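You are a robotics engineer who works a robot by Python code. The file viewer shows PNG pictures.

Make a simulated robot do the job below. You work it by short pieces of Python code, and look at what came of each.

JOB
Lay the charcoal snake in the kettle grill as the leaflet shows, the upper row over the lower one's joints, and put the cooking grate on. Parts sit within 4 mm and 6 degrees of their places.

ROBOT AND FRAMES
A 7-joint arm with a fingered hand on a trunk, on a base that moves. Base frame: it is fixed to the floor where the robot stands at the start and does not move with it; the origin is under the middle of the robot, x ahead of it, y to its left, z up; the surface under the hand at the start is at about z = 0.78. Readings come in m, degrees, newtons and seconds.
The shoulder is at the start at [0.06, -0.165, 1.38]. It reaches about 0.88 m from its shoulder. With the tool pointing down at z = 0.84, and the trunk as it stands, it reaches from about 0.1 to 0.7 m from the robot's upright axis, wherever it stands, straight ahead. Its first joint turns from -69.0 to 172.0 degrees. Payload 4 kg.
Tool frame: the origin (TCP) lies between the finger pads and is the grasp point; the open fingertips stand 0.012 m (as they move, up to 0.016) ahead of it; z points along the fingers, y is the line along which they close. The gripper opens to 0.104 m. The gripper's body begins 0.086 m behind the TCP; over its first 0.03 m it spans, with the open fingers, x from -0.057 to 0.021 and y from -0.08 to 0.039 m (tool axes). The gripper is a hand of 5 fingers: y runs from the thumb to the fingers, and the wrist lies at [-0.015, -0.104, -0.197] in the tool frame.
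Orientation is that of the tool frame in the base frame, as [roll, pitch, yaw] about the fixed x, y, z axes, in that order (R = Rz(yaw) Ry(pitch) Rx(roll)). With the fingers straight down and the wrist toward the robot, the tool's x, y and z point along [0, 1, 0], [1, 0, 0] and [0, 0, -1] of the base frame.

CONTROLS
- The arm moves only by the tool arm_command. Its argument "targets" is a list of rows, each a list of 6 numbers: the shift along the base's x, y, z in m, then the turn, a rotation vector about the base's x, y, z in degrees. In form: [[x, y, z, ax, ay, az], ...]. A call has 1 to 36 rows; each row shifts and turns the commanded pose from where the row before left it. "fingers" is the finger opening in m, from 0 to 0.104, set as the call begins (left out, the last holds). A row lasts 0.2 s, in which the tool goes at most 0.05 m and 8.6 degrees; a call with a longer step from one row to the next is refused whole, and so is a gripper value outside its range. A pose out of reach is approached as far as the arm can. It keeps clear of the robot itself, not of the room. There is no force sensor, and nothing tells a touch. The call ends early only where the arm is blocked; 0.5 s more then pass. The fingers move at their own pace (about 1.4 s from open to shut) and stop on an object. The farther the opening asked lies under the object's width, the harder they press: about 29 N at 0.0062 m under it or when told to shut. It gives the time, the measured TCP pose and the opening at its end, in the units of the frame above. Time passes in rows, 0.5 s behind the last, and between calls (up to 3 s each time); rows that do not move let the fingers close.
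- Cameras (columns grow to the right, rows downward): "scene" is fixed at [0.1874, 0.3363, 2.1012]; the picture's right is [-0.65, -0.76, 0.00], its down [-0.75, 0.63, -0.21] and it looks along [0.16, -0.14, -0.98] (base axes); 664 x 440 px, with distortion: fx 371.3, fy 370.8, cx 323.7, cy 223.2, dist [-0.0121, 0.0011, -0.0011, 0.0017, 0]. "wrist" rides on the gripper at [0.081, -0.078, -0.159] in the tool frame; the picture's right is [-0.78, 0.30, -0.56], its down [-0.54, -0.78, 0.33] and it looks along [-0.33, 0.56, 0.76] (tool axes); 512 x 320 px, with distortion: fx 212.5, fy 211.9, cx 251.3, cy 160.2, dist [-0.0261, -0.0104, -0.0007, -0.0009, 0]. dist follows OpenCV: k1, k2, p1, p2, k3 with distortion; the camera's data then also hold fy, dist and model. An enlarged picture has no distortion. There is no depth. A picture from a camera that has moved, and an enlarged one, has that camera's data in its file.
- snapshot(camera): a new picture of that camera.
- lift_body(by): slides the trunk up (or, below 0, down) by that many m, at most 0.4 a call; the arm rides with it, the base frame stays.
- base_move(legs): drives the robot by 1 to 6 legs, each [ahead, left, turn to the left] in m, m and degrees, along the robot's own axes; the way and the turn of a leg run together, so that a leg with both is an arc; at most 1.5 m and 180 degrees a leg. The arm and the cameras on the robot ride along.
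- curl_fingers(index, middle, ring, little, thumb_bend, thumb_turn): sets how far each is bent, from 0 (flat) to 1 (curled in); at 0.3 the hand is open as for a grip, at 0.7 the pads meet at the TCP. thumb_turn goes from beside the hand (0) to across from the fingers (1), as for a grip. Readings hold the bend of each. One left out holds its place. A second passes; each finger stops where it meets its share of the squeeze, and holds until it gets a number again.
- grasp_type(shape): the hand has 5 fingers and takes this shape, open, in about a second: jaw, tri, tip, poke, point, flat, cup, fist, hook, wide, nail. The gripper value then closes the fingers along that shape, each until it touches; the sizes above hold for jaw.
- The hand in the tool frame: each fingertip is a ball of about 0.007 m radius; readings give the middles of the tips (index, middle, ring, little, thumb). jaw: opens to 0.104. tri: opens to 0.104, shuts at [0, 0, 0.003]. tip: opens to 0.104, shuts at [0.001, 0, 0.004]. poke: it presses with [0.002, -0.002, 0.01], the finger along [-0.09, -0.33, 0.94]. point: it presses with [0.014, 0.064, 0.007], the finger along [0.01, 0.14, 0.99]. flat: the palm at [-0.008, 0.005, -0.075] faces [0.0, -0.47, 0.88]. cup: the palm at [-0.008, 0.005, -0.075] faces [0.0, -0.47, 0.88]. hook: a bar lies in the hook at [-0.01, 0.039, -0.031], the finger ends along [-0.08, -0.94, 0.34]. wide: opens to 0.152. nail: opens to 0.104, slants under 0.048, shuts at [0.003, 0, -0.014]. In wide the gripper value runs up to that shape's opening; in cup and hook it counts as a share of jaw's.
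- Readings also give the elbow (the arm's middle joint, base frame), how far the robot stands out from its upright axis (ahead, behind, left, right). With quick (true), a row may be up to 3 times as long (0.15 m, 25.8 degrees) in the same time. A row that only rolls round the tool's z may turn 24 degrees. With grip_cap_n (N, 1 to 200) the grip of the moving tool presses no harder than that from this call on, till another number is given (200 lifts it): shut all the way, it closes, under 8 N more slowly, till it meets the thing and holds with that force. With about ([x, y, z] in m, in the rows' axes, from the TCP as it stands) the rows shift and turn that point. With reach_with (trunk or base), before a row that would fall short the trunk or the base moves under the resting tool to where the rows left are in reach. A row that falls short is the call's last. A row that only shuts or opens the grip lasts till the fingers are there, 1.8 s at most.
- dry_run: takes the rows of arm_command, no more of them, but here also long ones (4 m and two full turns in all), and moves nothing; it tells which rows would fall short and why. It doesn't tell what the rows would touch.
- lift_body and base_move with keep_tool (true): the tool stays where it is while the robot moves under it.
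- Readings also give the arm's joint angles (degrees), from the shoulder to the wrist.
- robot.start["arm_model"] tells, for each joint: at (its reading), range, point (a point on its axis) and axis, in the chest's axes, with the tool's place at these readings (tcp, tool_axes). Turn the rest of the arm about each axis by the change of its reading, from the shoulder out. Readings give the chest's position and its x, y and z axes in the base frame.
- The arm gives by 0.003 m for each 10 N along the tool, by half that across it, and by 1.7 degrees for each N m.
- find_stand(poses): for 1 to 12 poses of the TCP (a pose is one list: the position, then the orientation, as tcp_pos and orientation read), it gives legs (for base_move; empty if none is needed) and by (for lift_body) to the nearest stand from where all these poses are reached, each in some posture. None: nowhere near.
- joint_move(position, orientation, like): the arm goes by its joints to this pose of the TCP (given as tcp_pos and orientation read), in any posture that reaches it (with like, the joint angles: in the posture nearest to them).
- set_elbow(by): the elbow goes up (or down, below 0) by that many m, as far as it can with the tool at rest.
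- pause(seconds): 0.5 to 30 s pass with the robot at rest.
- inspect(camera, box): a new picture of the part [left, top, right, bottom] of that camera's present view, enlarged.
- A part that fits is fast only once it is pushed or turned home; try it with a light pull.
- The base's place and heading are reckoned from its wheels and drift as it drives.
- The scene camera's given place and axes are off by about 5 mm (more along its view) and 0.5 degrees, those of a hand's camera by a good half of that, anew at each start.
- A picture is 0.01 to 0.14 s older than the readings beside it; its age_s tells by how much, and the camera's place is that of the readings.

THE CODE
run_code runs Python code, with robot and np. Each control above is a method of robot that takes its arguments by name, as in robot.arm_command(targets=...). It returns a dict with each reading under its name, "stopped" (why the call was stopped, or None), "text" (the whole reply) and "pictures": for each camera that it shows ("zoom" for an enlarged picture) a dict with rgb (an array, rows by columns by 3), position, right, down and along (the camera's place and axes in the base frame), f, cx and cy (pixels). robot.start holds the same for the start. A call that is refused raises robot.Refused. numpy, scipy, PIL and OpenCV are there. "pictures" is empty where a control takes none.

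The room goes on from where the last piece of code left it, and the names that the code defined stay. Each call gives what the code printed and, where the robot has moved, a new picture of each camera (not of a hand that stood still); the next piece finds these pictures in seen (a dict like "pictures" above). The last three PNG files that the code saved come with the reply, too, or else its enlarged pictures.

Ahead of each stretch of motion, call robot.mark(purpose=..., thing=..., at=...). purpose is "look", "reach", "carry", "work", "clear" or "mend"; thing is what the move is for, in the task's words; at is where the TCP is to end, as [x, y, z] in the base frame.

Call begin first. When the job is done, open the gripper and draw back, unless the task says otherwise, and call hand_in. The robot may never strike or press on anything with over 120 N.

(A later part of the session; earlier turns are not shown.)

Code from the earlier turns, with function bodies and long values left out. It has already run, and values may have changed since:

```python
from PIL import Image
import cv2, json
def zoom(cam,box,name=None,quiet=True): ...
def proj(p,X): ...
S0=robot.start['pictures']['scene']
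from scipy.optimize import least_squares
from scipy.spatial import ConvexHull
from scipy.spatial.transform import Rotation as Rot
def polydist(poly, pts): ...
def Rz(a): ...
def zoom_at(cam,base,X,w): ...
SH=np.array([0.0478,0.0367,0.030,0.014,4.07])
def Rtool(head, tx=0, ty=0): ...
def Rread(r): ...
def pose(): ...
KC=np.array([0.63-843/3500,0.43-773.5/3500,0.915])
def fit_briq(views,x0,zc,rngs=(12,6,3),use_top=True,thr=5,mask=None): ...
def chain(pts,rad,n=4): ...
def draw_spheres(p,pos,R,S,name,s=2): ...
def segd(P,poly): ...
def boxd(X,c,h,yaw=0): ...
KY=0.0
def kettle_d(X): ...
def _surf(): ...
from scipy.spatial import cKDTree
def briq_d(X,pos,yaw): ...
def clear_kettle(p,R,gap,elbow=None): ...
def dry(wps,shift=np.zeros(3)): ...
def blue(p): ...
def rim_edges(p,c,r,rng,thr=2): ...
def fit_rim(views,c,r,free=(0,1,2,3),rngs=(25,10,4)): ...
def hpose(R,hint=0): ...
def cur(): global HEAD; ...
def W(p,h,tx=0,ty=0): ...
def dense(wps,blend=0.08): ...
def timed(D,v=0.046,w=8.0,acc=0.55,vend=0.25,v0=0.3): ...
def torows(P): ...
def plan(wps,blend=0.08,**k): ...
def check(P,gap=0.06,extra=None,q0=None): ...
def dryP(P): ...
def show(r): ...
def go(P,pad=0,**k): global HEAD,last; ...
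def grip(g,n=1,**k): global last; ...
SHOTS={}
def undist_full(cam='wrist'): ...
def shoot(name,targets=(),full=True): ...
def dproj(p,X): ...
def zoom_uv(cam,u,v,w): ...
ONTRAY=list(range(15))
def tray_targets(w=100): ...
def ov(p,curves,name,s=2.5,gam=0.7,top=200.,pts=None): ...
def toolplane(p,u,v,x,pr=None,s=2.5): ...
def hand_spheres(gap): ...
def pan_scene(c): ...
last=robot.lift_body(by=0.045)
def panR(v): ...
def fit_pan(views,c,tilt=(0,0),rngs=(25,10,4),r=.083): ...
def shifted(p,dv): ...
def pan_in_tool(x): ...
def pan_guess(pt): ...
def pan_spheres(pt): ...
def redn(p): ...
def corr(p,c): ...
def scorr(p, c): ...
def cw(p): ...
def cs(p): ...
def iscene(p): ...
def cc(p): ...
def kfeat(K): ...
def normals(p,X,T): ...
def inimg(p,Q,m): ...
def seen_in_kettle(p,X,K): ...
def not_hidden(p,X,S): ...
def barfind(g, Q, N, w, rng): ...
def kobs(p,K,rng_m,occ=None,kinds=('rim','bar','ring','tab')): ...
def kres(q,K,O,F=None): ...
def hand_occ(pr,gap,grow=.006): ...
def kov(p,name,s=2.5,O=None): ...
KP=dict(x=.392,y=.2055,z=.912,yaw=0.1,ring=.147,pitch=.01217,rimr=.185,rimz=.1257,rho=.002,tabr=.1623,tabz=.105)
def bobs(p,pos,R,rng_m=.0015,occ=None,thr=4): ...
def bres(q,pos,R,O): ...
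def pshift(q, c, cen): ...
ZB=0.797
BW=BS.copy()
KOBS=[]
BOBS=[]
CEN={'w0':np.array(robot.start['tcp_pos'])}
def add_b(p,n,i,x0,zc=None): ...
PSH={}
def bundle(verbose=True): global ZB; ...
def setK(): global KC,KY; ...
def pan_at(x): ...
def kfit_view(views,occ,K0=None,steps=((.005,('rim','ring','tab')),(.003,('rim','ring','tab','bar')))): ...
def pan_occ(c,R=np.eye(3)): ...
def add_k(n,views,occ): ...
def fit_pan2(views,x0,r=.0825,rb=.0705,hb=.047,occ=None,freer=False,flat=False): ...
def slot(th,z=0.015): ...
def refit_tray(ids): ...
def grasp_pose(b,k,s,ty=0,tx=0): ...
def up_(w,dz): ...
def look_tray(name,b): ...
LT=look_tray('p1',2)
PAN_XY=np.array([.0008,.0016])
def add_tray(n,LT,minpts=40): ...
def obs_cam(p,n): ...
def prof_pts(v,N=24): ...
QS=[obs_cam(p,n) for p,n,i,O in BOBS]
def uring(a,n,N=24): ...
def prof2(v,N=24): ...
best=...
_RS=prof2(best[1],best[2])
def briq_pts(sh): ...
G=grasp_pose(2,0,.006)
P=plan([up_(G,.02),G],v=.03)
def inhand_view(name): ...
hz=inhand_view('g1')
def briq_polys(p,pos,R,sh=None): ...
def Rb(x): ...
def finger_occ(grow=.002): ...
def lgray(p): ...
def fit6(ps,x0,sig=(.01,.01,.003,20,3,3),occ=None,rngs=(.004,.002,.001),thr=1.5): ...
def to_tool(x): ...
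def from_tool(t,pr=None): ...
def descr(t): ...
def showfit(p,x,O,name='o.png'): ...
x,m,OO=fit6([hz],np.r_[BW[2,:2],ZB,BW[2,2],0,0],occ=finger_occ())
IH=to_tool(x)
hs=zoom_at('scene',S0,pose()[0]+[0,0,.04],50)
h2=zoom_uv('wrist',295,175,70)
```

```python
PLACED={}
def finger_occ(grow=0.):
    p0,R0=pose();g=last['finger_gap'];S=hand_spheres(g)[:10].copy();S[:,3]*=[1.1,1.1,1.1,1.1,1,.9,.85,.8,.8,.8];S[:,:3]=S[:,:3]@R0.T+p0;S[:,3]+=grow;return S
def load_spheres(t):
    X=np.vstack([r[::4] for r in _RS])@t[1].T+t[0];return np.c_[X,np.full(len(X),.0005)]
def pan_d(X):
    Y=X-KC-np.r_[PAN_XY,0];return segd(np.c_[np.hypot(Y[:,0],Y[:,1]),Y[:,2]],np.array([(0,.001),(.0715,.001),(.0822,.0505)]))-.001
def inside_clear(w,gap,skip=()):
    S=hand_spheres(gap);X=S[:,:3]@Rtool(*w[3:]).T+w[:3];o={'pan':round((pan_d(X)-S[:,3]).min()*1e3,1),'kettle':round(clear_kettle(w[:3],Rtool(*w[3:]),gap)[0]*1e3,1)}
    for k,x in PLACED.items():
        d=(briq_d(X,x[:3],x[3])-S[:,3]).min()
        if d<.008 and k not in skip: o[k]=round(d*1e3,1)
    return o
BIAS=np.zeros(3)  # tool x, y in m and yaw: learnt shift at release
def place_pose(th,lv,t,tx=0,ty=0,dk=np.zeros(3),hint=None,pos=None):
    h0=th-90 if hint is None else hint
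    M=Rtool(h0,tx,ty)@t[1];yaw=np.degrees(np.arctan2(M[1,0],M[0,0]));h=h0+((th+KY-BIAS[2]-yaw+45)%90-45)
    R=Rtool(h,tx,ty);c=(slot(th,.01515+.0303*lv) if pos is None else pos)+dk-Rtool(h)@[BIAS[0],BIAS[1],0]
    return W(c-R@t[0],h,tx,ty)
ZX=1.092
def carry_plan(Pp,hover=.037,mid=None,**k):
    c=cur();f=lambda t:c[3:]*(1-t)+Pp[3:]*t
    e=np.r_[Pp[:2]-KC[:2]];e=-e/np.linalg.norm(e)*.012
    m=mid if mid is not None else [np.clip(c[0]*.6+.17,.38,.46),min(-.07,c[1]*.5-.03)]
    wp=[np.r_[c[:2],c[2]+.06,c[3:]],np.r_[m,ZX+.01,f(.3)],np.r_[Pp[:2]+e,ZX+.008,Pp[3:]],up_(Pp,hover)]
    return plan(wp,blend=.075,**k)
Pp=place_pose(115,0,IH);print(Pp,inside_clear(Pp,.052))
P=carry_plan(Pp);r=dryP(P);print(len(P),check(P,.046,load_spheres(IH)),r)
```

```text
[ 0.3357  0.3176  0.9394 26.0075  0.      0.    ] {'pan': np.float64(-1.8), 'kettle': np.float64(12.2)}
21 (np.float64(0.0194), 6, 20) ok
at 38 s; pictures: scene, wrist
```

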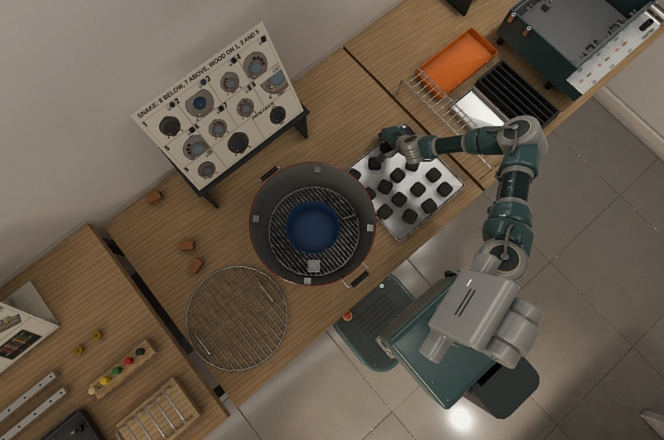

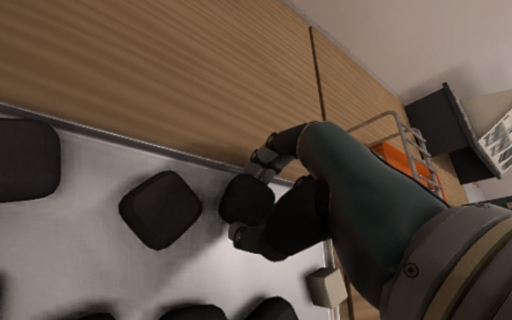

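```python
def hand_spheres(gap):
    y=gap/2+0.007;k=(gap-.048)
    S=[]
    S+=chain([[0,-y-.0005,.003],[0,-.040-.27*k,-.0226],[0,-.040-.12*k,-.048],[-.002,-.027,-.08]],[.0075,.0098,.013,.019],3)
    for x in (.0085,-.009): S+=chain([[x,y,.0035],[x,.042+.25*k,-.037],[x,.028,-.078]],[.007,.0095,.012])
    for x,dz in ((-.026,0),(-.042,-.006)): S+=chain([[x,.028,-.078+dz],[x,.019,-.042+dz],[x+.003,-.008,-.052+dz]],[.013,.0095,.008],3)
    for x in (.002,-.018,-.038): S+=chain([[x,.018,-.09],[x*.8-.003,-.045,-.125]],[.021,.027])
    S+=[[-.014,-.072,-.153,.042],[-.014,-.104,-.197,.056]]
    S+=chain([[.02,-.085,-.172],[.08,-.088,-.172]],[.01,.01])+[[.085,-.087,-.170,.023]]
    return np.array(S)
ONTRAY.remove(2)
robot.mark(purpose='carry',thing='briquette, lower row 1',at=list(Pp[:3]))
go(P,pad=1)
def placed_occ(): 
    return np.array([[*x[:3],.033] for x in PLACED.values()]).reshape(-1,4)
def hover_look(name,t,addk=True):
    hz=inhand_view(name);d=SHOTS[name]
    x0=from_tool(t);x,m,OO=fit6([hz],x0,sig=(.003,.003,.001,5,2,2),occ=finger_occ(),rngs=(.003,.0015,.001),thr=.8);t2=to_tool(x)
    print('was',descr(t));print('now',descr(t2),m,len(OO[0][0]));showfit(hz,x,OO[0])
    d['tiles']=[zoom_uv('wrist',u,v,170) for u in (85,215) for v in (53,160,267)]+[zoom_uv('wrist',345,53,170),zoom_uv('wrist',330,267,170)]
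    occ=np.r_[hand_occ(pose(),.046),pan_occ(KC+np.r_[PAN_XY,.051]),[[*x[:3],.036]],placed_occ()]
    K1,dv,m,k=kfit_view(d['tiles'],occ);print('kettle offset mm',dv,m,k);d['occ']=occ
    if addk:
        CEN[name]=d['pose'][0]
        for p in d['tiles']: KOBS.append((p,name,kobs(p,K1,.002,occ)))
    return t2,dv*1e-3
IH2,dk=hover_look('h1',IH)
bundle();setK();RS=.1175*KP['ring']/.1475
```

```text
t 42.9 pose [ 0.3351  0.3202  0.9761 25.9     0.2     0.1   ] gap 0.0417 q [88.6, 7.6, -113.9, 119.2, -142.6, 73.1, -78.8] stopped None
   err [-0.6  2.6 -0.3 -0.1  0.2  0.1] 21 rows
was in tool mm [-7.5  1.1  7.6] yaw -0.7 tilt [-0.  -0.4]
now in tool mm [-6.1  2.2  7.4] yaw -1.1 tilt [ 1.  -0.8] 0.03 64
kettle offset mm [3.7 1.2 0.7] 0.22 90
cost 59.348582329874425 w [-0.0009 -0.0007 -0.0017  0.0834  0.3034  0.0511] [0.001  0.0011 0.0013 0.079  0.0681 0.0755] 
s [ 0.0033 -0.0035 -0.0121  0.0892  0.0187  0.0497] [0.0016 0.0014 0.0021 0.0523 0.0761 0.084 ] 
K {'x': 0.3902, 'y': 0.2089, 'z': 0.9167, 'yaw': 0.1666, 'ring': 0.1455, 'pitch': 0.012, 'rimr': 0.1833, 'rimz': 0.1257, 'tabr': 0.1605, 'tabz': 0.1046} [0.0007 0.0009 0.0016 0.09  ] ZB 0.7987390338750687 0.001654090996041492
w0 [ 0.5   0.15 -0.86 -0.04  0.09 -0.09]
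s1 [ 0.34 -0.25  0.55  0.01 -0.   -0.04]
s7 [ 0.25  0.97  1.57 -0.03 -0.01  0.03]
s8 [-0.19  0.76  0.39 -0.03 -0.03 -0.01]
p1 [ 0.12 -1.03 -1.65 -0.03 -0.02  0.02]
h1 [-0.59 -0.27 -0.58 -0.01  0.04  0.01]
at 43 s; pictures: scene, wrist, o.png
```

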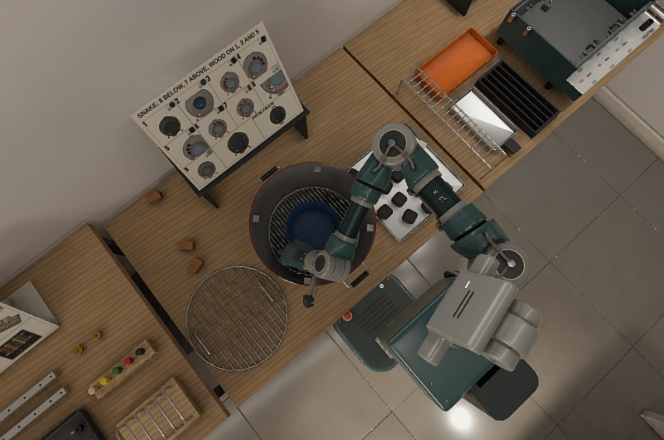

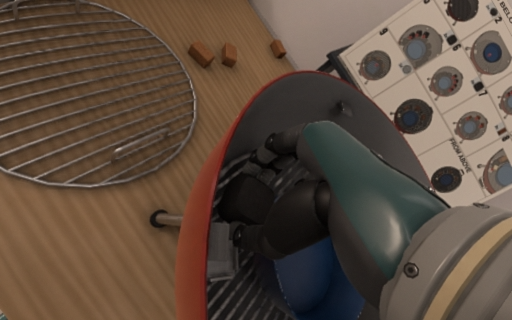

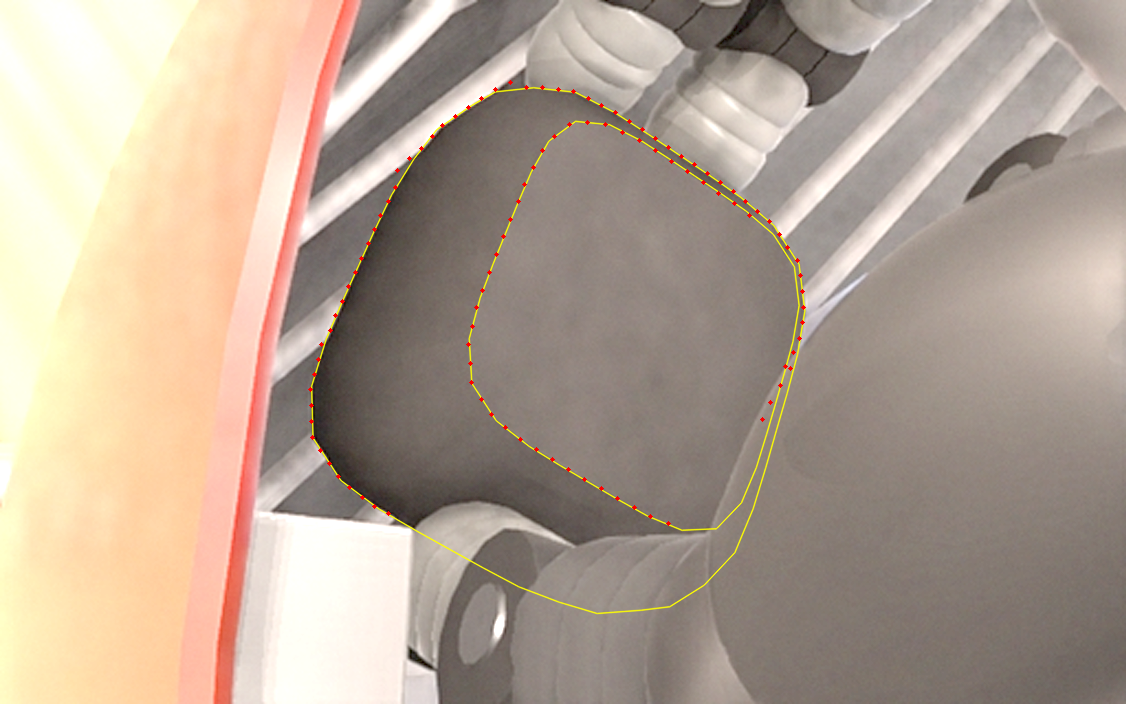

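```python
print(last['fingertips'],last['bend'])
def refit_hover(name,t):
    d=SHOTS[name];hz=d['z']['h']
    x,m,OO=fit6([hz],from_tool(t),sig=(.003,.003,.001,5,2,2),occ=finger_occ(),rngs=(.003,.0015,.001),thr=.8);t2=to_tool(x)
    K1,dv,m2,k=kfit_view(d['tiles'],d['occ']);print(descr(t2),m,'kettle',dv,m2,k);return t2,dv*1e-3
IH2,dk=refit_hover('h1',IH2)
Pp=place_pose(115,0,IH2,dk=dk);print(Pp,cur(),inside_clear(Pp,.052))
P=plan([up_(Pp,.02),up_(Pp,.0003)],v=.018,vend=.2);print(len(P),dryP(P))
go(P)
hz=inhand_view('d1');x,m,OO=fit6([hz],from_tool(IH2),sig=(.002,.002,.001,5,2,2),occ=finger_occ(),rngs=(.002,.001),thr=.8);print(descr(to_tool(x)),m,last['fingertips']);showfit(hz,x,OO[0])
```

```text
[[0.0085, 0.029, 0.0043], [-0.0088, 0.0291, 0.004], [-0.0253, -0.0038, -0.0662], [-0.0376, -0.0057, -0.0704], [0.0005, -0.0295, 0.0024]] [0.53, 0.53, 1.0, 1.0, 0.54, 1.0]
in tool mm [-3.9  1.4  7.7] yaw -1.2 tilt [ 1.  -0.8] 0.03 kettle [0.9 0.4 0.5] 0.2 91
[ 0.3389  0.3171  0.94   26.3936  0.      0.    ] [ 0.3351  0.3202  0.9761 25.9     0.2     0.1   ] {'pan': np.float64(8.9), 'kettle': np.float64(15.3)}
5 ok
t 44.0 pose [ 0.338   0.3159  0.9412 26.5    -0.1    -0.2   ] gap 0.0418 q [85.1, 7.6, -117.4, 116.3, -147.6, 70.8, -78.4] stopped None
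   err [-0.9 -1.2  0.9  0.1 -0.1 -0.2] 4 rows
in tool mm [-6.5  1.9  7.9] yaw -0.8 tilt [ 0.9 -1.2] 0.03 [[0.0085, 0.029, 0.0043], [-0.0088, 0.0291, 0.004], [-0.0253, -0.0038, -0.0662], [-0.0376, -0.0057, -0.0704], [0.0005, -0.0295, 0.0024]]
at 44 s; pictures: scene, wrist, o.png
```

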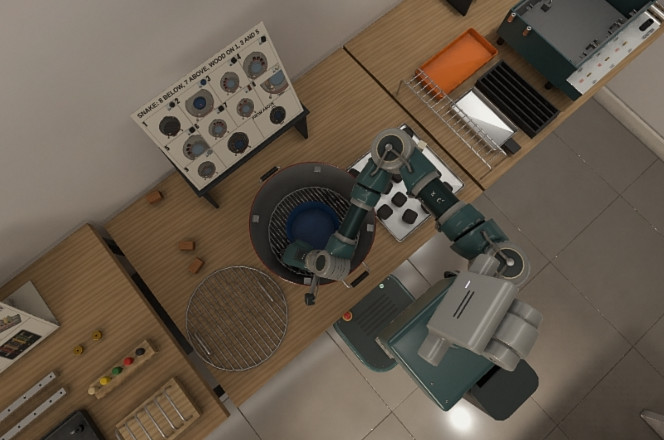

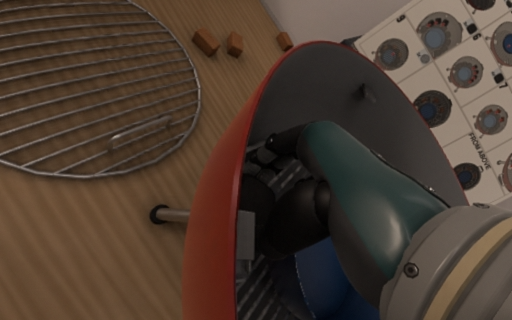

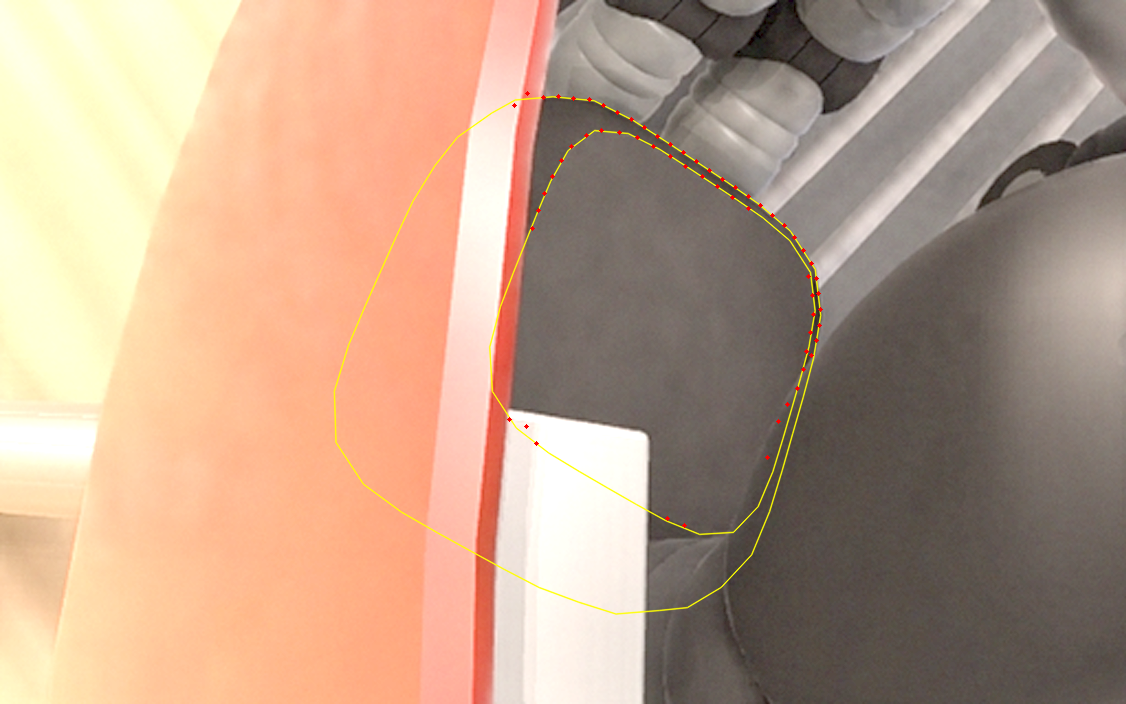

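```python
for n,d in SHOTS.items():
    p0,R0=d['pose'];b=d['base'];M=R0.T@np.c_[b['right'],b['down'],b['along']]
    o=[np.round(R0.T@(z['position']-p0)*1e3,1) for z in list(d['z'].values())[:1]+d.get('tiles',[])[:1]]
    print(n,np.round(R0.T@(b['position']-p0)*1e3,1),o,np.round(Rot.from_matrix(M).as_rotvec(degrees=True),2),b['age_s'])
for k in range(3):
    r=robot.snapshot(camera='wrist');print(r['text'][:200],r['pictures']['wrist']['position'])
for n in ('g1','h1','d1'): print({k:v for k,v in SHOTS[n]['z']['h'].items() if k in('f','cx','cy')})
```

```text
s1 [  79.7  -77.5 -158.7] [array([  79.7,  -77.5, -158.7])] [-38.59  38.5  143.56] 0.116
s2 [  80.8  -76.8 -159.5] [array([  80.8,  -76.8, -159.5])] [-38.52  38.52 143.54] 0.117
s3 [  80.4  -79.3 -159.1] [array([  80.4,  -79.3, -159.1])] [-38.57  38.43 143.57] 0.105
s4 [  81.4  -79.6 -159.7] [array([  81.4,  -79.6, -159.7])] [-38.64  38.49 143.55] 0.113
s5 [  81.8  -78.7 -158.9] [array([  81.8,  -78.7, -158.9])] [-38.75  38.53 143.52] 0.089
s6 [  82.1  -77.9 -161.3] [array([  82.1,  -77.9, -161.3])] [-38.7   38.47 143.45] 0.09
s7 [  80.7  -77.1 -158.3] [array([  80.7,  -77.1, -158.3]), array([  80.7,  -77.1, -158.3])] [-38.59  38.51 143.71] 0.092
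s8 [  82.2  -77.7 -159.8] [array([  82.2,  -77.7, -159.8]), array([  82.2,  -77.7, -159.8])] [-38.54  38.42 143.63] 0.115
s9 [  78.9  -78.3 -160.1] [array([  78.9,  -78.3, -160.1])] [-38.63  38.39 143.65] 0.089
p1 [  81.1  -78.5 -159.5] [array([  81.1,  -78.5, -159.5])] [-38.53  38.53 143.65] 0.115
g1 [  80.2  -78.  -158.9] [array([  80.2,  -78. , -158.9])] [-38.55  38.41 143.72] 0.09
h1 [  81.1  -78.  -159. ] [array([  81.1,  -78. , -159. ]), array([  81.1,  -78. , -159. ])] [-38.67  38.74 143.61] 0.089
d1 [  79.1  -76.9 -159.2] [array([  79.1,  -76.9, -159.2])] [-38.65  38.43 143.64] 0.119
taken [0.2334 0.3527 1.1   ]
taken [0.2334 0.3527 1.1   ]
taken [0.2334 0.3527 1.1   ]
{'f': 829.8, 'cx': 272.5, 'cy': -7.0}
{'f': 829.8, 'cx': 272.5, 'cy': -10.8}
{'f': 819.8, 'cx': 280.3, 'cy': -6.9}
at 44 s; pictures: none, as the robot has not moved
```

```python
MP=np.array([.081,-.078,-.159])
MR=Rot.from_matrix([d['pose'][1].T@np.c_[d['base']['right'],d['base']['down'],d['base']['along']] for d in SHOTS.values()]).mean().as_matrix()
def implied(b):
    M=np.c_[b['right'],b['down'],b['along']];u,_,vt=np.linalg.svd(M);R=(u@vt)@MR.T;return b['position']-R@MP,R
_pc={}
def pose():
    # mean of the TCP reading and of the TCP implied by the wrist camera's reading
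    if _pc.get('r') is not last:
        b=robot.snapshot(camera='wrist')['pictures']['wrist'];p1,R1=implied(b)
        _pc.update(r=last,b=b,v=((p1+np.array(last['tcp_pos']))/2,Rot.from_matrix([R1,Rread(last)]).mean().as_matrix()))
    return _pc['v']
_zoom=zoom
def rigid(p):
    p0,R0=pose();p['position']=p0+R0@MP;p['right'],p['down'],p['along']=(R0@MR).T;return p
def zoom(cam,box,name=None):
    p=robot.inspect(camera=cam,box=box)['pictures']['zoom']
    return rigid(p) if cam=='wrist' else p
def shoot(name,targets=(),full=True):
    d=dict(pose=pose(),r=last,z={});base=rigid(dict(_pc['b']));d['base']=base
    for k,X,w in targets:
        if (np.array(X)-base['position'])@base['along']<0.03: continue
        u,v=dproj(base,X)[0]
        if -w*.2<u<512+w*.2 and -w*.1<v<320+w*.1: d['z'][k]=zoom_uv('wrist',u,v,w)
    SHOTS[name]=d;return d
def back_plan(G,hover=.05,mid=None,rise=.05,**k):
    c=cur();f=lambda t:c[3:]*(1-t)+G[3:]*t
    e=np.r_[c[:2]-KC[:2]];e=-e/np.linalg.norm(e)*.015
    m=mid if mid is not None else [np.clip(G[0]*.6+.17,.38,.46),min(-.07,G[1]*.5-.03)]
    wp=[np.r_[c[:2],c[2]+rise+.05,c[3:]],np.r_[c[:2]+e,ZX+.01,f(.05)],np.r_[m,ZX,f(.7)],up_(G,hover+.07),up_(G,hover)]
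    return plan(wp,blend=.06,**k)
G=grasp_pose(6,0,.007);P=back_plan(G);r=dryP(P);print(len(P),check(P,.05),r)
robot.mark(purpose='clear',thing='briquette, lower row 1',at=list(cur()[:3]+[0,0,.1]))
grip(.050)
hz=inhand_view('r1');x,m,OO=fit6([hz],from_tool(IH2),sig=(.002,.002,.001,5,2,2),occ=finger_occ(),rngs=(.003,.002,.001),thr=.8);print(descr(to_tool(x)),m,last['fingertips']);showfit(hz,x,OO[0])
```

```text
20 (np.float64(0.0177), 10, 0) ok
t 45.3 pose [ 0.3387  0.3156  0.9408 26.4149 -0.0291 -0.204 ] gap 0.0505 q [85.0, 7.5, -117.4, 116.3, -147.6, 70.8, -78.4] stopped None
   tips [[0.0089, 0.0322, 0.0045], [-0.0087, 0.0317, 0.0039], [-0.026, -0.0068, -0.0599], [-0.0367, -0.0083, -0.0657], [0.0005, -0.0336, 0.0029]] bend [0.5, 0.51, 0.98, 0.99, 0.51, 1.0]
in tool mm [-2.5 -0.5  7.9] yaw -0.7 tilt [ 0.7 -1.1] 0.05 [[0.0089, 0.0322, 0.0045], [-0.0087, 0.0317, 0.0039], [-0.026, -0.0068, -0.0599], [-0.0367, -0.0083, -0.0657], [0.0005, -0.0336, 0.0029]]
at 45 s; pictures: scene, wrist, o.png
```

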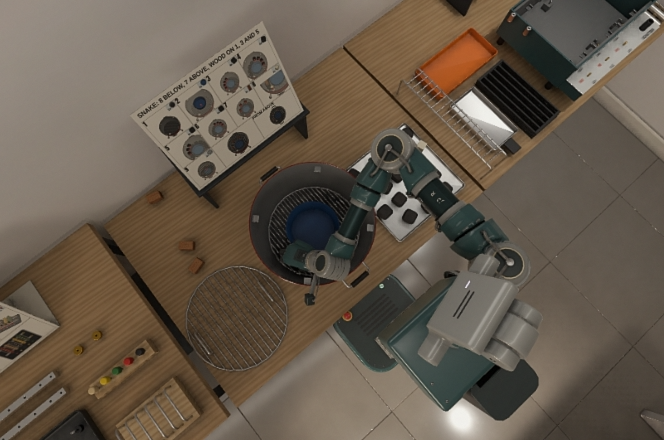

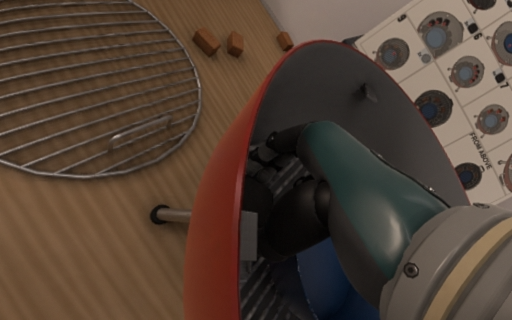

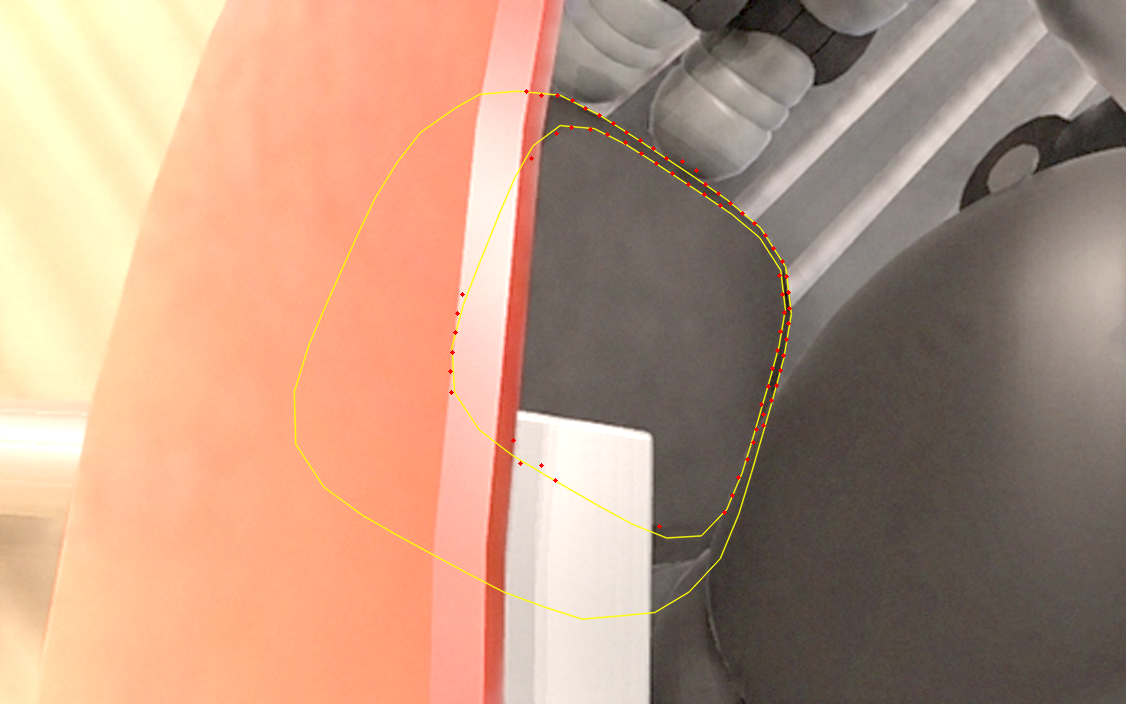

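```python
robot.mark(purpose='reach',thing='briquette for lower row 2',at=list(G[:3]))
P=back_plan(G);go(P,pad=1)
def measure_slot(key,th,lv,show_=True,rngs=(.005,.002,.001),sig=(.02,.02,.0005,20,.7,.7)):
    c=slot(th,.01515+.0303*lv);z=zoom_at('scene',S0,c,42)
    x0=PLACED.get(key,np.r_[c,th+KY,0,0]).copy();x0[2]=c[2];x0[4:]=0
    x,m,OO=fit6([z],x0,sig=sig,rngs=rngs,thr=.8)
    e=Rz(th+KY).T@(x[:3]-c)*1e3
    print(key,f'radial {e[0]:.1f} along(+ = toward the start) {e[1]:.1f} z {e[2]:.1f} yaw {(x[3]-th-KY+45)%90-45:.1f} tilt {x[4]:.1f},{x[5]:.1f} res {m} n {len(OO[0][0])},{len(OO[0][1])}')
    PLACED[key]=x
    if show_:
        q=cc(z);ov(q,list(briq_polys(q,x[:3],Rb(x))),'slot.png',1.3,.6,100.,np.r_[OO[0][0],OO[0][1]])
    return x
measure_slot('L1',115,0)
LT=look_tray('p2',6)
```

```text
t 49.8 pose [ 0.3689 -0.1614  0.8572  4.6203  0.0921  0.0861] gap 0.0503 q [61.4, 81.8, -106.6, 112.7, -163.2, 28.6, -106.0] stopped None
   err [ 0.7  0.3 -1.   0.2  0.1  0.1] 20 rows
L1 radial -0.2 along(+ = toward the start) 1.1 z -0.2 yaw 0.7 tilt 0.0,0.2 res 0.07 n 75,60
 b 0 [ 2.3  0.5 -0.2] 0.04 100 39
 b 1 [2.2 0.3 0. ] 0.06 100 36
 b 3 [0. 0. 0.] nan 0 0
 b 4 [ 2.1  0.6 -0.1] 0.08 94 60
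 b 5 [ 1.9  0.4 -0.1] 0.07 100 50
 b 6 [ 1.9  0.1 -0. ] 0.1 81 33
 b 7 [ 2.  -0.3  1.1] nan 0 0
 b 8 [3.6 3.6 0.6] 0.09 82 36
 b 9 [1.5 0.4 0.1] 0.08 100 36
 b 10 [ 1.4 -0.  -0.1] 0.07 65 36
at 50 s; pictures: scene, wrist, slot.png
```

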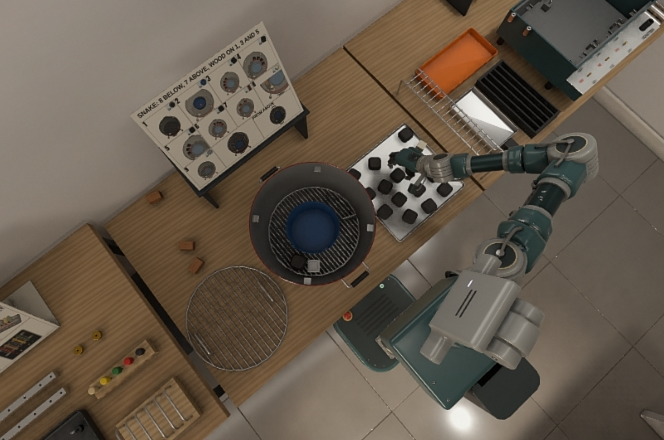

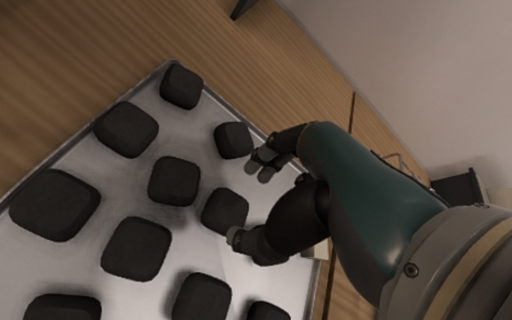

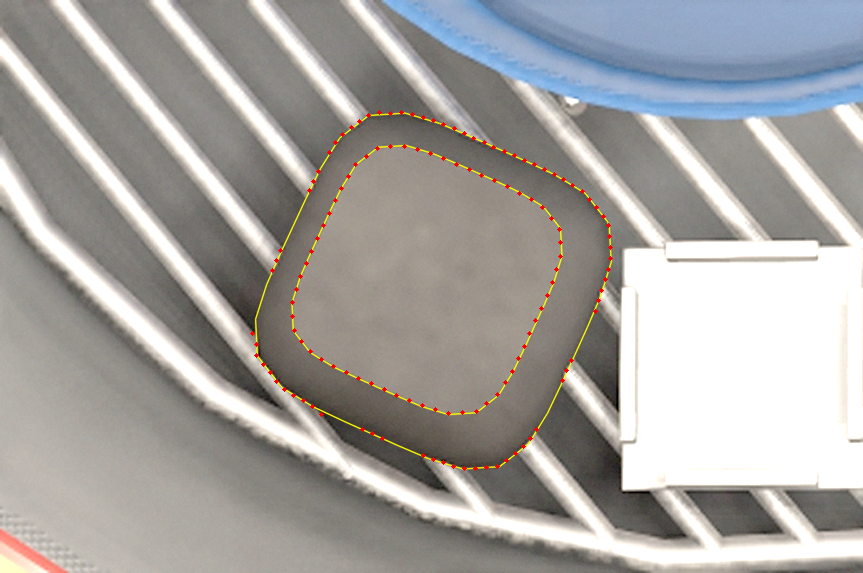

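```python
import warnings;warnings.filterwarnings('ignore')
add_tray('p2',LT,60);bundle();setK();RS=.1175*KP['ring']/.1475
measure_slot('L1',115,0,False)
R_id=Rtool(0).T
for s_ in (.004,.006,.008,.01):
    for gz in (.008,.0105):
        t=(np.array([-s_,0,gz]),R_id);w=place_pose(85,0,t);print(s_,gz,inside_clear(w,.0445),inside_clear(w,.050))
```

```text
cost 64.99041451151135 w [-0.0012 -0.0007 -0.002   0.1265  0.2888  0.0335] [0.001  0.001  0.0013 0.0735 0.0653 0.0717] 
s [ 0.0034 -0.0029 -0.0119  0.0835  0.0173  0.0897] [0.0016 0.0014 0.002  0.0519 0.0744 0.078 ] 
K {'x': 0.3904, 'y': 0.2094, 'z': 0.9169, 'yaw': 0.2078, 'ring': 0.1455, 'pitch': 0.012, 'rimr': 0.1833, 'rimz': 0.1257, 'tabr': 0.1605, 'tabz': 0.1045} [0.0007 0.0008 0.0016 0.0845] ZB 0.799089978515191 0.0016376501386674651
w0 [ 0.91  0.22 -0.72 -0.05  0.09 -0.1 ]
s1 [ 0.73 -0.22  0.69  0.01 -0.02 -0.05]
s7 [ 0.21  0.99  1.66 -0.02 -0.01  0.03]
s8 [-0.22  0.8   0.4  -0.03 -0.03 -0.01]
p1 [ 0.48 -0.91 -1.46 -0.02 -0.02  0.01]
h1 [-0.43 -0.16 -0.41 -0.01  0.05  0.02]
p2 [-0.93 -0.33 -0.64 -0.01  0.01  0.02]
L1 radial -0.2 along(+ = toward the start) 1.1 z -0.2 yaw 0.7 tilt 0.1,0.2 res 0.07 n 75,60
0.004 0.008 {'pan': np.float64(8.4), 'kettle': np.float64(16.4), 'L1': np.float64(2.5)} {'pan': np.float64(8.4), 'kettle': np.float64(15.8), 'L1': np.float64(0.7)}
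0.004 0.0105 {'pan': np.float64(10.4), 'kettle': np.float64(17.4), 'L1': np.float64(3.6)} {'pan': np.float64(10.4), 'kettle': np.float64(16.8), 'L1': np.float64(2.0)}
0.006 0.008 {'pan': np.float64(9.6), 'kettle': np.float64(14.6), 'L1': np.float64(3.5)} {'pan': np.float64(9.6), 'kettle': np.float64(14.0), 'L1': np.float64(1.6)}
0.006 0.0105 {'pan': np.float64(11.5), 'kettle': np.float64(15.6), 'L1': np.float64(4.5)} {'pan': np.float64(11.5), 'kettle': np.float64(15.0), 'L1': np.float64(2.8)}
0.008 0.008 {'pan': np.float64(10.2), 'kettle': np.float64(12.8), 'L1': np.float64(4.5)} {'pan': np.float64(10.2), 'kettle': np.float64(12.2), 'L1': np.float64(2.6)}
0.008 0.0105 {'pan': np.float64(12.7), 'kettle': np.float64(13.8), 'L1': np.float64(5.4)} {'pan': np.float64(12.7), 'kettle': np.float64(13.2), 'L1': np.float64(3.7)}
0.01 0.008 {'pan': np.float64(10.3), 'kettle': np.float64(11.0), 'L1': np.float64(5.5)} {'pan': np.float64(10.3), 'kettle': np.float64(10.4), 'L1': np.float64(3.6)}
0.01 0.0105 {'pan': np.float64(12.7), 'kettle': np.float64(12.0), 'L1': np.float64(6.4)} {'pan': np.float64(12.7), 'kettle': np.float64(11.4), 'L1': np.float64(4.7)}
at 50 s; pictures: 507_zoom.png
```

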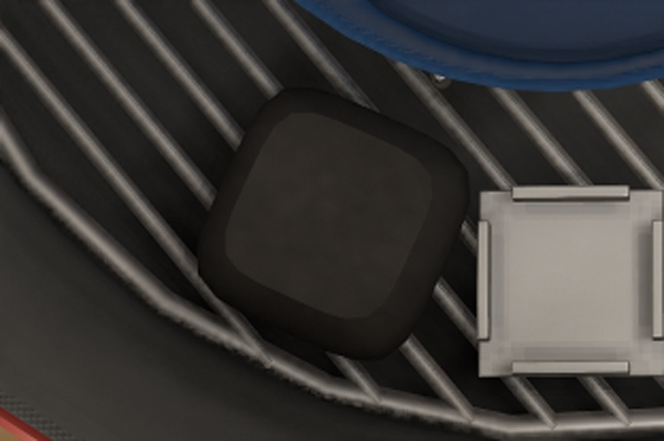

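```python
GZ=.0095;SO=.0065;BIAS=np.array([0,-.0007,0.3])
def pick(b,k,name,s=None,tx=0,ty=0,gz=None,op=.063):
    global IH
    G=grasp_pose(b,k,SO if s is None else s,ty,tx)
    if gz is not None: G[2]+=gz-GZ
    G[:3]-=PSH[name][:3]
    c=cur();P=plan([np.r_[G[:2],G[2]+(c[2]-G[2])*.45,G[3:]],G],v=.025,vend=.25);r=dryP(P);print(check(P,op),r)
    if r!='ok': return False
    go(P,fingers=op)
    grip(0.03,1,grip_cap_n=9)
    hz=inhand_view(name+'g');x0=np.r_[BW[b,:2],ZB,BW[b,2],0,0]
    x,m,OO=fit6([hz],x0,sig=(.01,.01,.0008,20,2,2),occ=finger_occ());IH=to_tool(x);print(descr(IH),m,len(OO[0][0]));showfit(hz,x,OO[0])
    ONTRAY.remove(b);return True
def carry(th,lv,name,tx=0,ty=0,hover=.037,mid=None,hint=None):
    global IH2,dk,Pp
    Pp=place_pose(th,lv,IH,tx,ty,hint=hint);P=carry_plan(Pp,hover,mid);r=dryP(P);ck=check(P,.046,load_spheres(IH));print(len(P),ck,r,inside_clear(Pp,.05))
    if r!='ok' or ck[0]<.006: return False
    robot.mark(purpose='carry',thing=f'briquette, {"upper" if lv else "lower"} row {name[1]}',at=list(Pp[:3]))
    go(P,pad=1);IH2,dk=hover_look('h'+name,IH);bundle(False);setK()
    IH2,dk=refit_hover('h'+name,IH2);print('PSH',PSH['h'+name][:3]*1e3);return True
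if pick(6,0,'p2'): carry(85,0,'L2')
```

```text
(np.float64(0.107), 64, 0) ok
t 51.0 pose [ 0.3689 -0.1625  0.8094  4.1932 -0.0998 -0.102 ] gap 0.0639 q [17.9, 74.7, -63.1, 105.1, -164.8, 28.2, -113.6] stopped None
   err [-0.7 -1.1  0.2 -0.2 -0.1 -0.1] 4 rows
t 52.3 pose [ 0.3686 -0.1628  0.8096  4.1956 -0.0933 -0.1749] gap 0.0421 q [18.0, 74.8, -63.2, 105.2, -164.9, 28.2, -113.6] stopped None
   tips [[0.0077, 0.027, 0.004], [-0.008, 0.0266, 0.0041], [-0.0251, -0.007, -0.0609], [-0.0364, -0.0067, -0.0662], [0.0002, -0.0311, 0.0026]] bend [0.54, 0.54, 0.98, 0.99, 0.54, 1.0]
in tool mm [-5.7 -0.7  9.6] yaw -0.2 tilt [ 0.1 -0.7] 0.04 62
20 (np.float64(0.0254), 'load', 19) ok {'pan': np.float64(10.8), 'kettle': np.float64(14.6), 'L1': np.float64(3.3)}
t 56.7 pose [ 0.4007  0.331   0.9802 -4.7439  0.0319  0.1127] gap 0.0403 q [77.7, 2.4, -100.7, 102.7, -139.9, 93.7, -71.4] stopped None
   err [-1.2  0.5  1.6  0.1  0.   0.1] 20 rows
was in tool mm [-5.7 -0.7  9.6] yaw -0.2 tilt [ 0.1 -0.7]
now in tool mm [-4.9 -1.5 10.2] yaw -1.1 tilt [-2.  -0.8] 0.04 65
kettle offset mm [-1.7 -1.2  0.8] 0.12 73
cost 68.3494350652375 w [-0.0012 -0.001  -0.0019  0.1193  0.2717 -0.0033] [0.001  0.001  0.0013 0.0709 0.0621 0.0686] 
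s [ 0.0036 -0.0033 -0.0124  0.085   0.0262  0.1147] [0.0016 0.0014 0.002  0.0515 0.0747 0.0745] 
K {'x': 0.3904, 'y': 0.2092, 'z': 0.9171, 'yaw': 0.2306, 'ring': 0.1454, 'pitch': 0.012, 'rimr': 0.1832, 'rimz': 0.1256, 'tabr': 0.1604, 'tabz': 0.1045} [0.0007 0.0008 0.0016 0.0811] ZB 0.7991264718769371 0.0016231064734845203
in tool mm [-4.8 -1.2 10.3] yaw -1.1 tilt [-2.  -0.8] 0.03 kettle [-1.2 -0.8  0.6] 0.12 74
PSH [ 0.4696  0.983  -0.133 ]
at 57 s; pictures: scene, wrist, o.png
```

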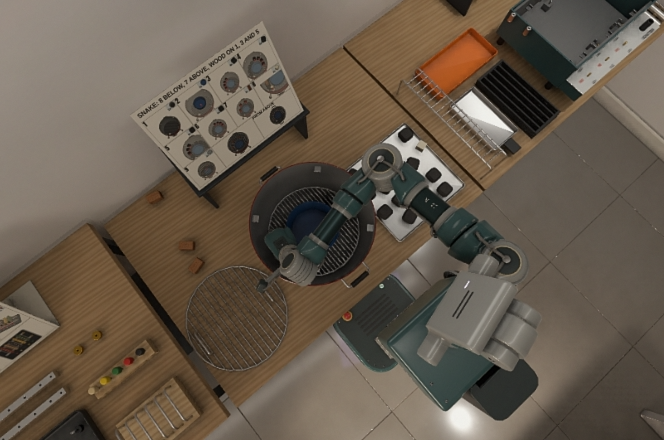

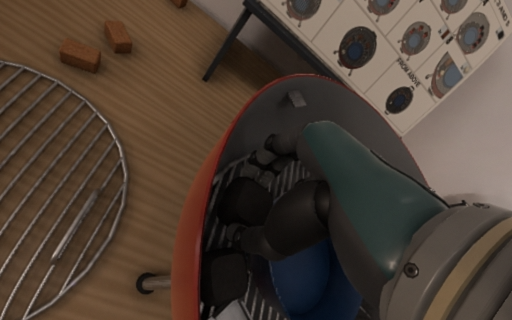

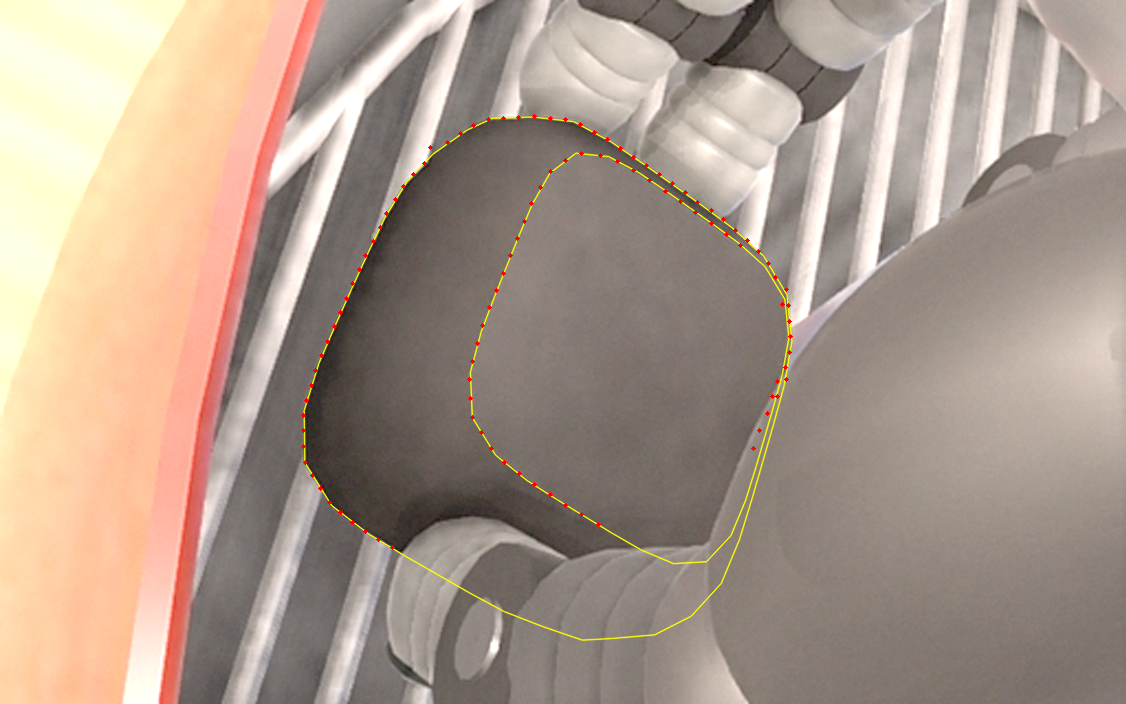

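```python
def setdown(th,lv,name,tx=0,ty=0,op=.051,dz=0.,hint=None,release=True):
    global Pp
    Pp=place_pose(th,lv,IH2,tx,ty,dk=dk,hint=hint);Pp[2]+=dz;c=cur()
    wt=Pp.copy();wt[:3]-=dk;print('delta',np.round((Pp-c)*[1e3,1e3,1e3,1,1,1],1),inside_clear(wt,op))
    P=plan([np.r_[Pp[:2],c[2]-.005,Pp[3:]],Pp],blend=.004,v=.016,vend=.2,v0=.2);r=dryP(P)
    if r!='ok': print(r);return False
    go(P)
    if last['stopped']: return False
    hz=inhand_view('d'+name);x,m,OO=fit6([hz],from_tool(IH2),sig=(.002,.002,.001,5,2,2),occ=finger_occ(),rngs=(.002,.001),thr=.8);print('down',descr(to_tool(x)),m,last['fingertips'])
    a=ov(cc(hz),briq_polys(cc(hz),x[:3],Rb(x)),'o.png',1.2,.6,110.)
    if not release: return True
    robot.mark(purpose='clear',thing=f'briquette, {"upper" if lv else "lower"} row {name[1]}',at=list(cur()[:3]+[0,0,.1]))
    grip(op)
    hz=inhand_view('r'+name);x,m,OO=fit6([hz],x,sig=(.002,.002,.001,5,2,2),occ=finger_occ(),rngs=(.003,.002,.001),thr=.8);print('open',descr(to_tool(x)),m)
    b=ov(cc(hz),briq_polys(cc(hz),x[:3],Rb(x)),'o.png',1.2,.6,110.);Image.fromarray(np.hstack([a,b])).save('o.png');return True
setdown(85,0,'L2')
```

```text
delta [  0.3  -2.4 -37.1   0.8  -0.   -0.1] {'pan': np.float64(11.1), 'kettle': np.float64(15.0), 'L1': np.float64(3.0)}
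t 57.9 pose [ 0.4025  0.3298  0.943  -3.9186  0.081  -0.1055] gap 0.0406 q [74.9, 2.3, -104.4, 100.1, -143.3, 89.9, -70.9] stopped None
   err [ 1.5  1.2 -0.1  0.   0.1 -0.1] 4 rows
down in tool mm [-5.3 -0.7 10.8] yaw -0.4 tilt [-1.4 -1.3] 0.06 [[0.0088, 0.0271, 0.0036], [-0.0091, 0.0261, 0.0044], [-0.0254, -0.0043, -0.0661], [-0.038, -0.0062, -0.0701], [0.0009, -0.0313, 0.0031]]
t 59.4 pose [ 0.4027  0.33    0.9435 -3.9241  0.0206 -0.1067] gap 0.0498 q [75.0, 2.3, -104.3, 100.1, -143.3, 89.9, -70.9] stopped None
   tips [[0.0086, 0.0316, 0.0042], [-0.0082, 0.0318, 0.0039], [-0.025, -0.0064, -0.058], [-0.0363, -0.0068, -0.0643], [-0.0002, -0.0347, 0.0033]] bend [0.5, 0.5, 0.96, 0.98, 0.51, 1.0]
open in tool mm [-5.4 -1.  12.4] yaw -0.6 tilt [ 0.2 -0.4] 0.07
at 59 s; pictures: scene, wrist, o.png
```

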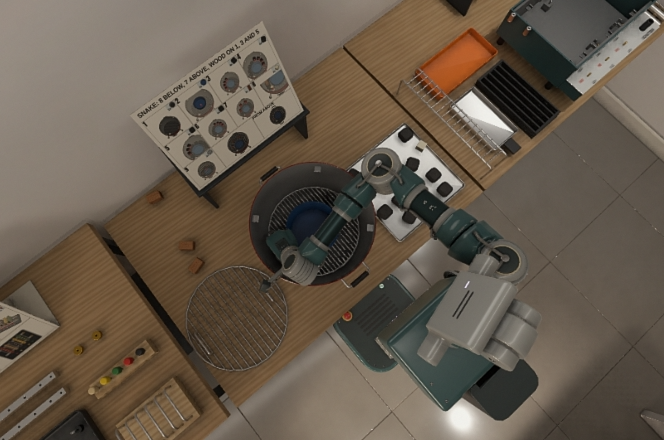

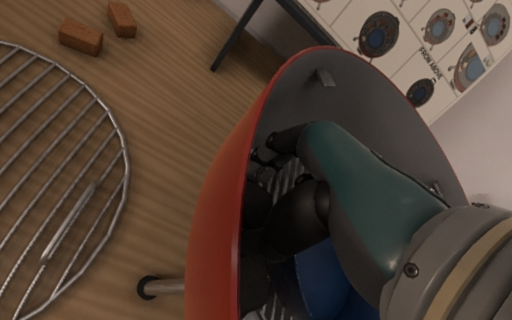

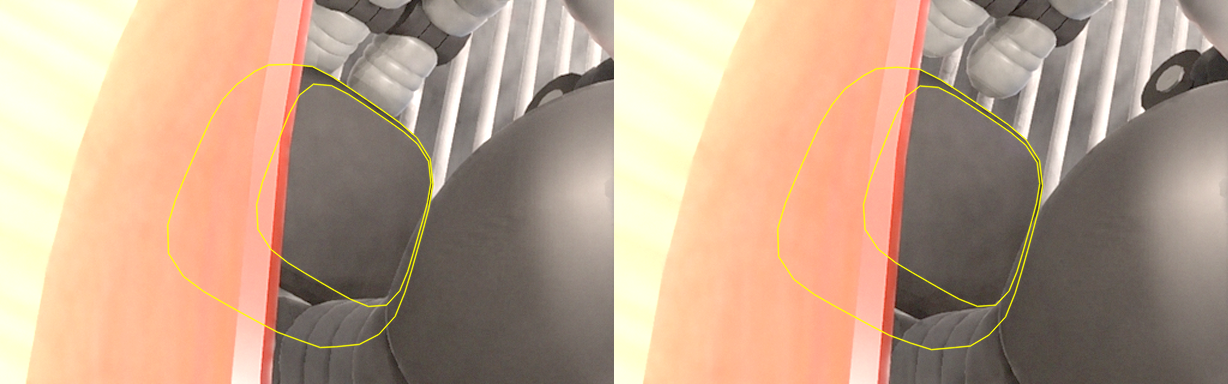

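```python
def goto_next(b,k,name,label,tx=0,ty=0,mid=None,s=None,hover=.05):
    global LT
    G=grasp_pose(b,k,SO if s is None else s,ty,tx);P=back_plan(G,hover,mid=mid);r=dryP(P);ck=check(P,.051);print(len(P),ck,r)
    if r!='ok' or ck[0]<.006: return False
    robot.mark(purpose='reach',thing='briquette for '+label,at=list(G[:3]))
    go(P,pad=1);LT=look_tray(name,b);add_tray(name,LT,60);bundle(False);setK();print('PSH',PSH[name][:3]*1e3);return True
SLOTS={f'L{i+1}':(115-30*i,0) for i in range(8)};SLOTS.update({f'U{i+1}':(100-30*i,1) for i in range(7)})
def meas(*keys):
    for k in keys: measure_slot(k,*SLOTS[k],show_=(k==keys[-1]))
if goto_next(1,-1,'p3','lower row 3'): meas('L1','L2')
```

```text
20 (np.float64(0.0148), 10, 0) ok
t 63.7 pose [  0.4599  -0.1314   0.8583 -41.0054   0.0596  -0.1168] gap 0.0498 q [66.9, 58.9, -104.7, 103.0, -152.3, 68.2, -69.2] stopped None
   err [-2.4 -2.2 -0.3  0.1  0.1 -0.1] 20 rows
 b 0 [-1.4  0.1  0.1] 0.07 98 40
 b 1 [-1.3 -0.4 -0.1] 0.09 82 17
 b 3 [0.  4.3 8.6] 0.05 6 0
 b 4 [  1.    2.  -13.1] 0.52 35 6
 b 5 [-1.9 -0.4 -0. ] 0.05 53 31
 b 7 [-1.9 -1.1  0.3] 0.08 39 12
 b 11 [0.8 4.8 1.1] 0.05 38 16
cost 70.20551326126412 w [-0.0014 -0.0014 -0.0024  0.108   0.2725  0.0106] [0.0009 0.0009 0.0013 0.0685 0.0614 0.0672] 
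s [ 0.0038 -0.0026 -0.0121  0.0773  0.0389  0.0969] [0.0016 0.0013 0.002  0.0514 0.0742 0.0715] 
K {'x': 0.3903, 'y': 0.2098, 'z': 0.9175, 'yaw': 0.2158, 'ring': 0.1454, 'pitch': 0.012, 'rimr': 0.1832, 'rimz': 0.1256, 'tabr': 0.1603, 'tabz': 0.1045} [0.0007 0.0007 0.0015 0.0785] ZB 0.7996966743208315 0.0015639386629815197
PSH [ 0.7702  0.0164 -0.461 ]
L1 radial -0.3 along(+ = toward the start) 1.1 z -0.3 yaw 0.7 tilt 0.1,0.3 res 0.08 n 76,60
L2 radial 1.1 along(+ = toward the start) -0.6 z -0.3 yaw 0.2 tilt 0.0,0.1 res 0.08 n 82,60
at 64 s; pictures: scene, wrist, slot.png
```

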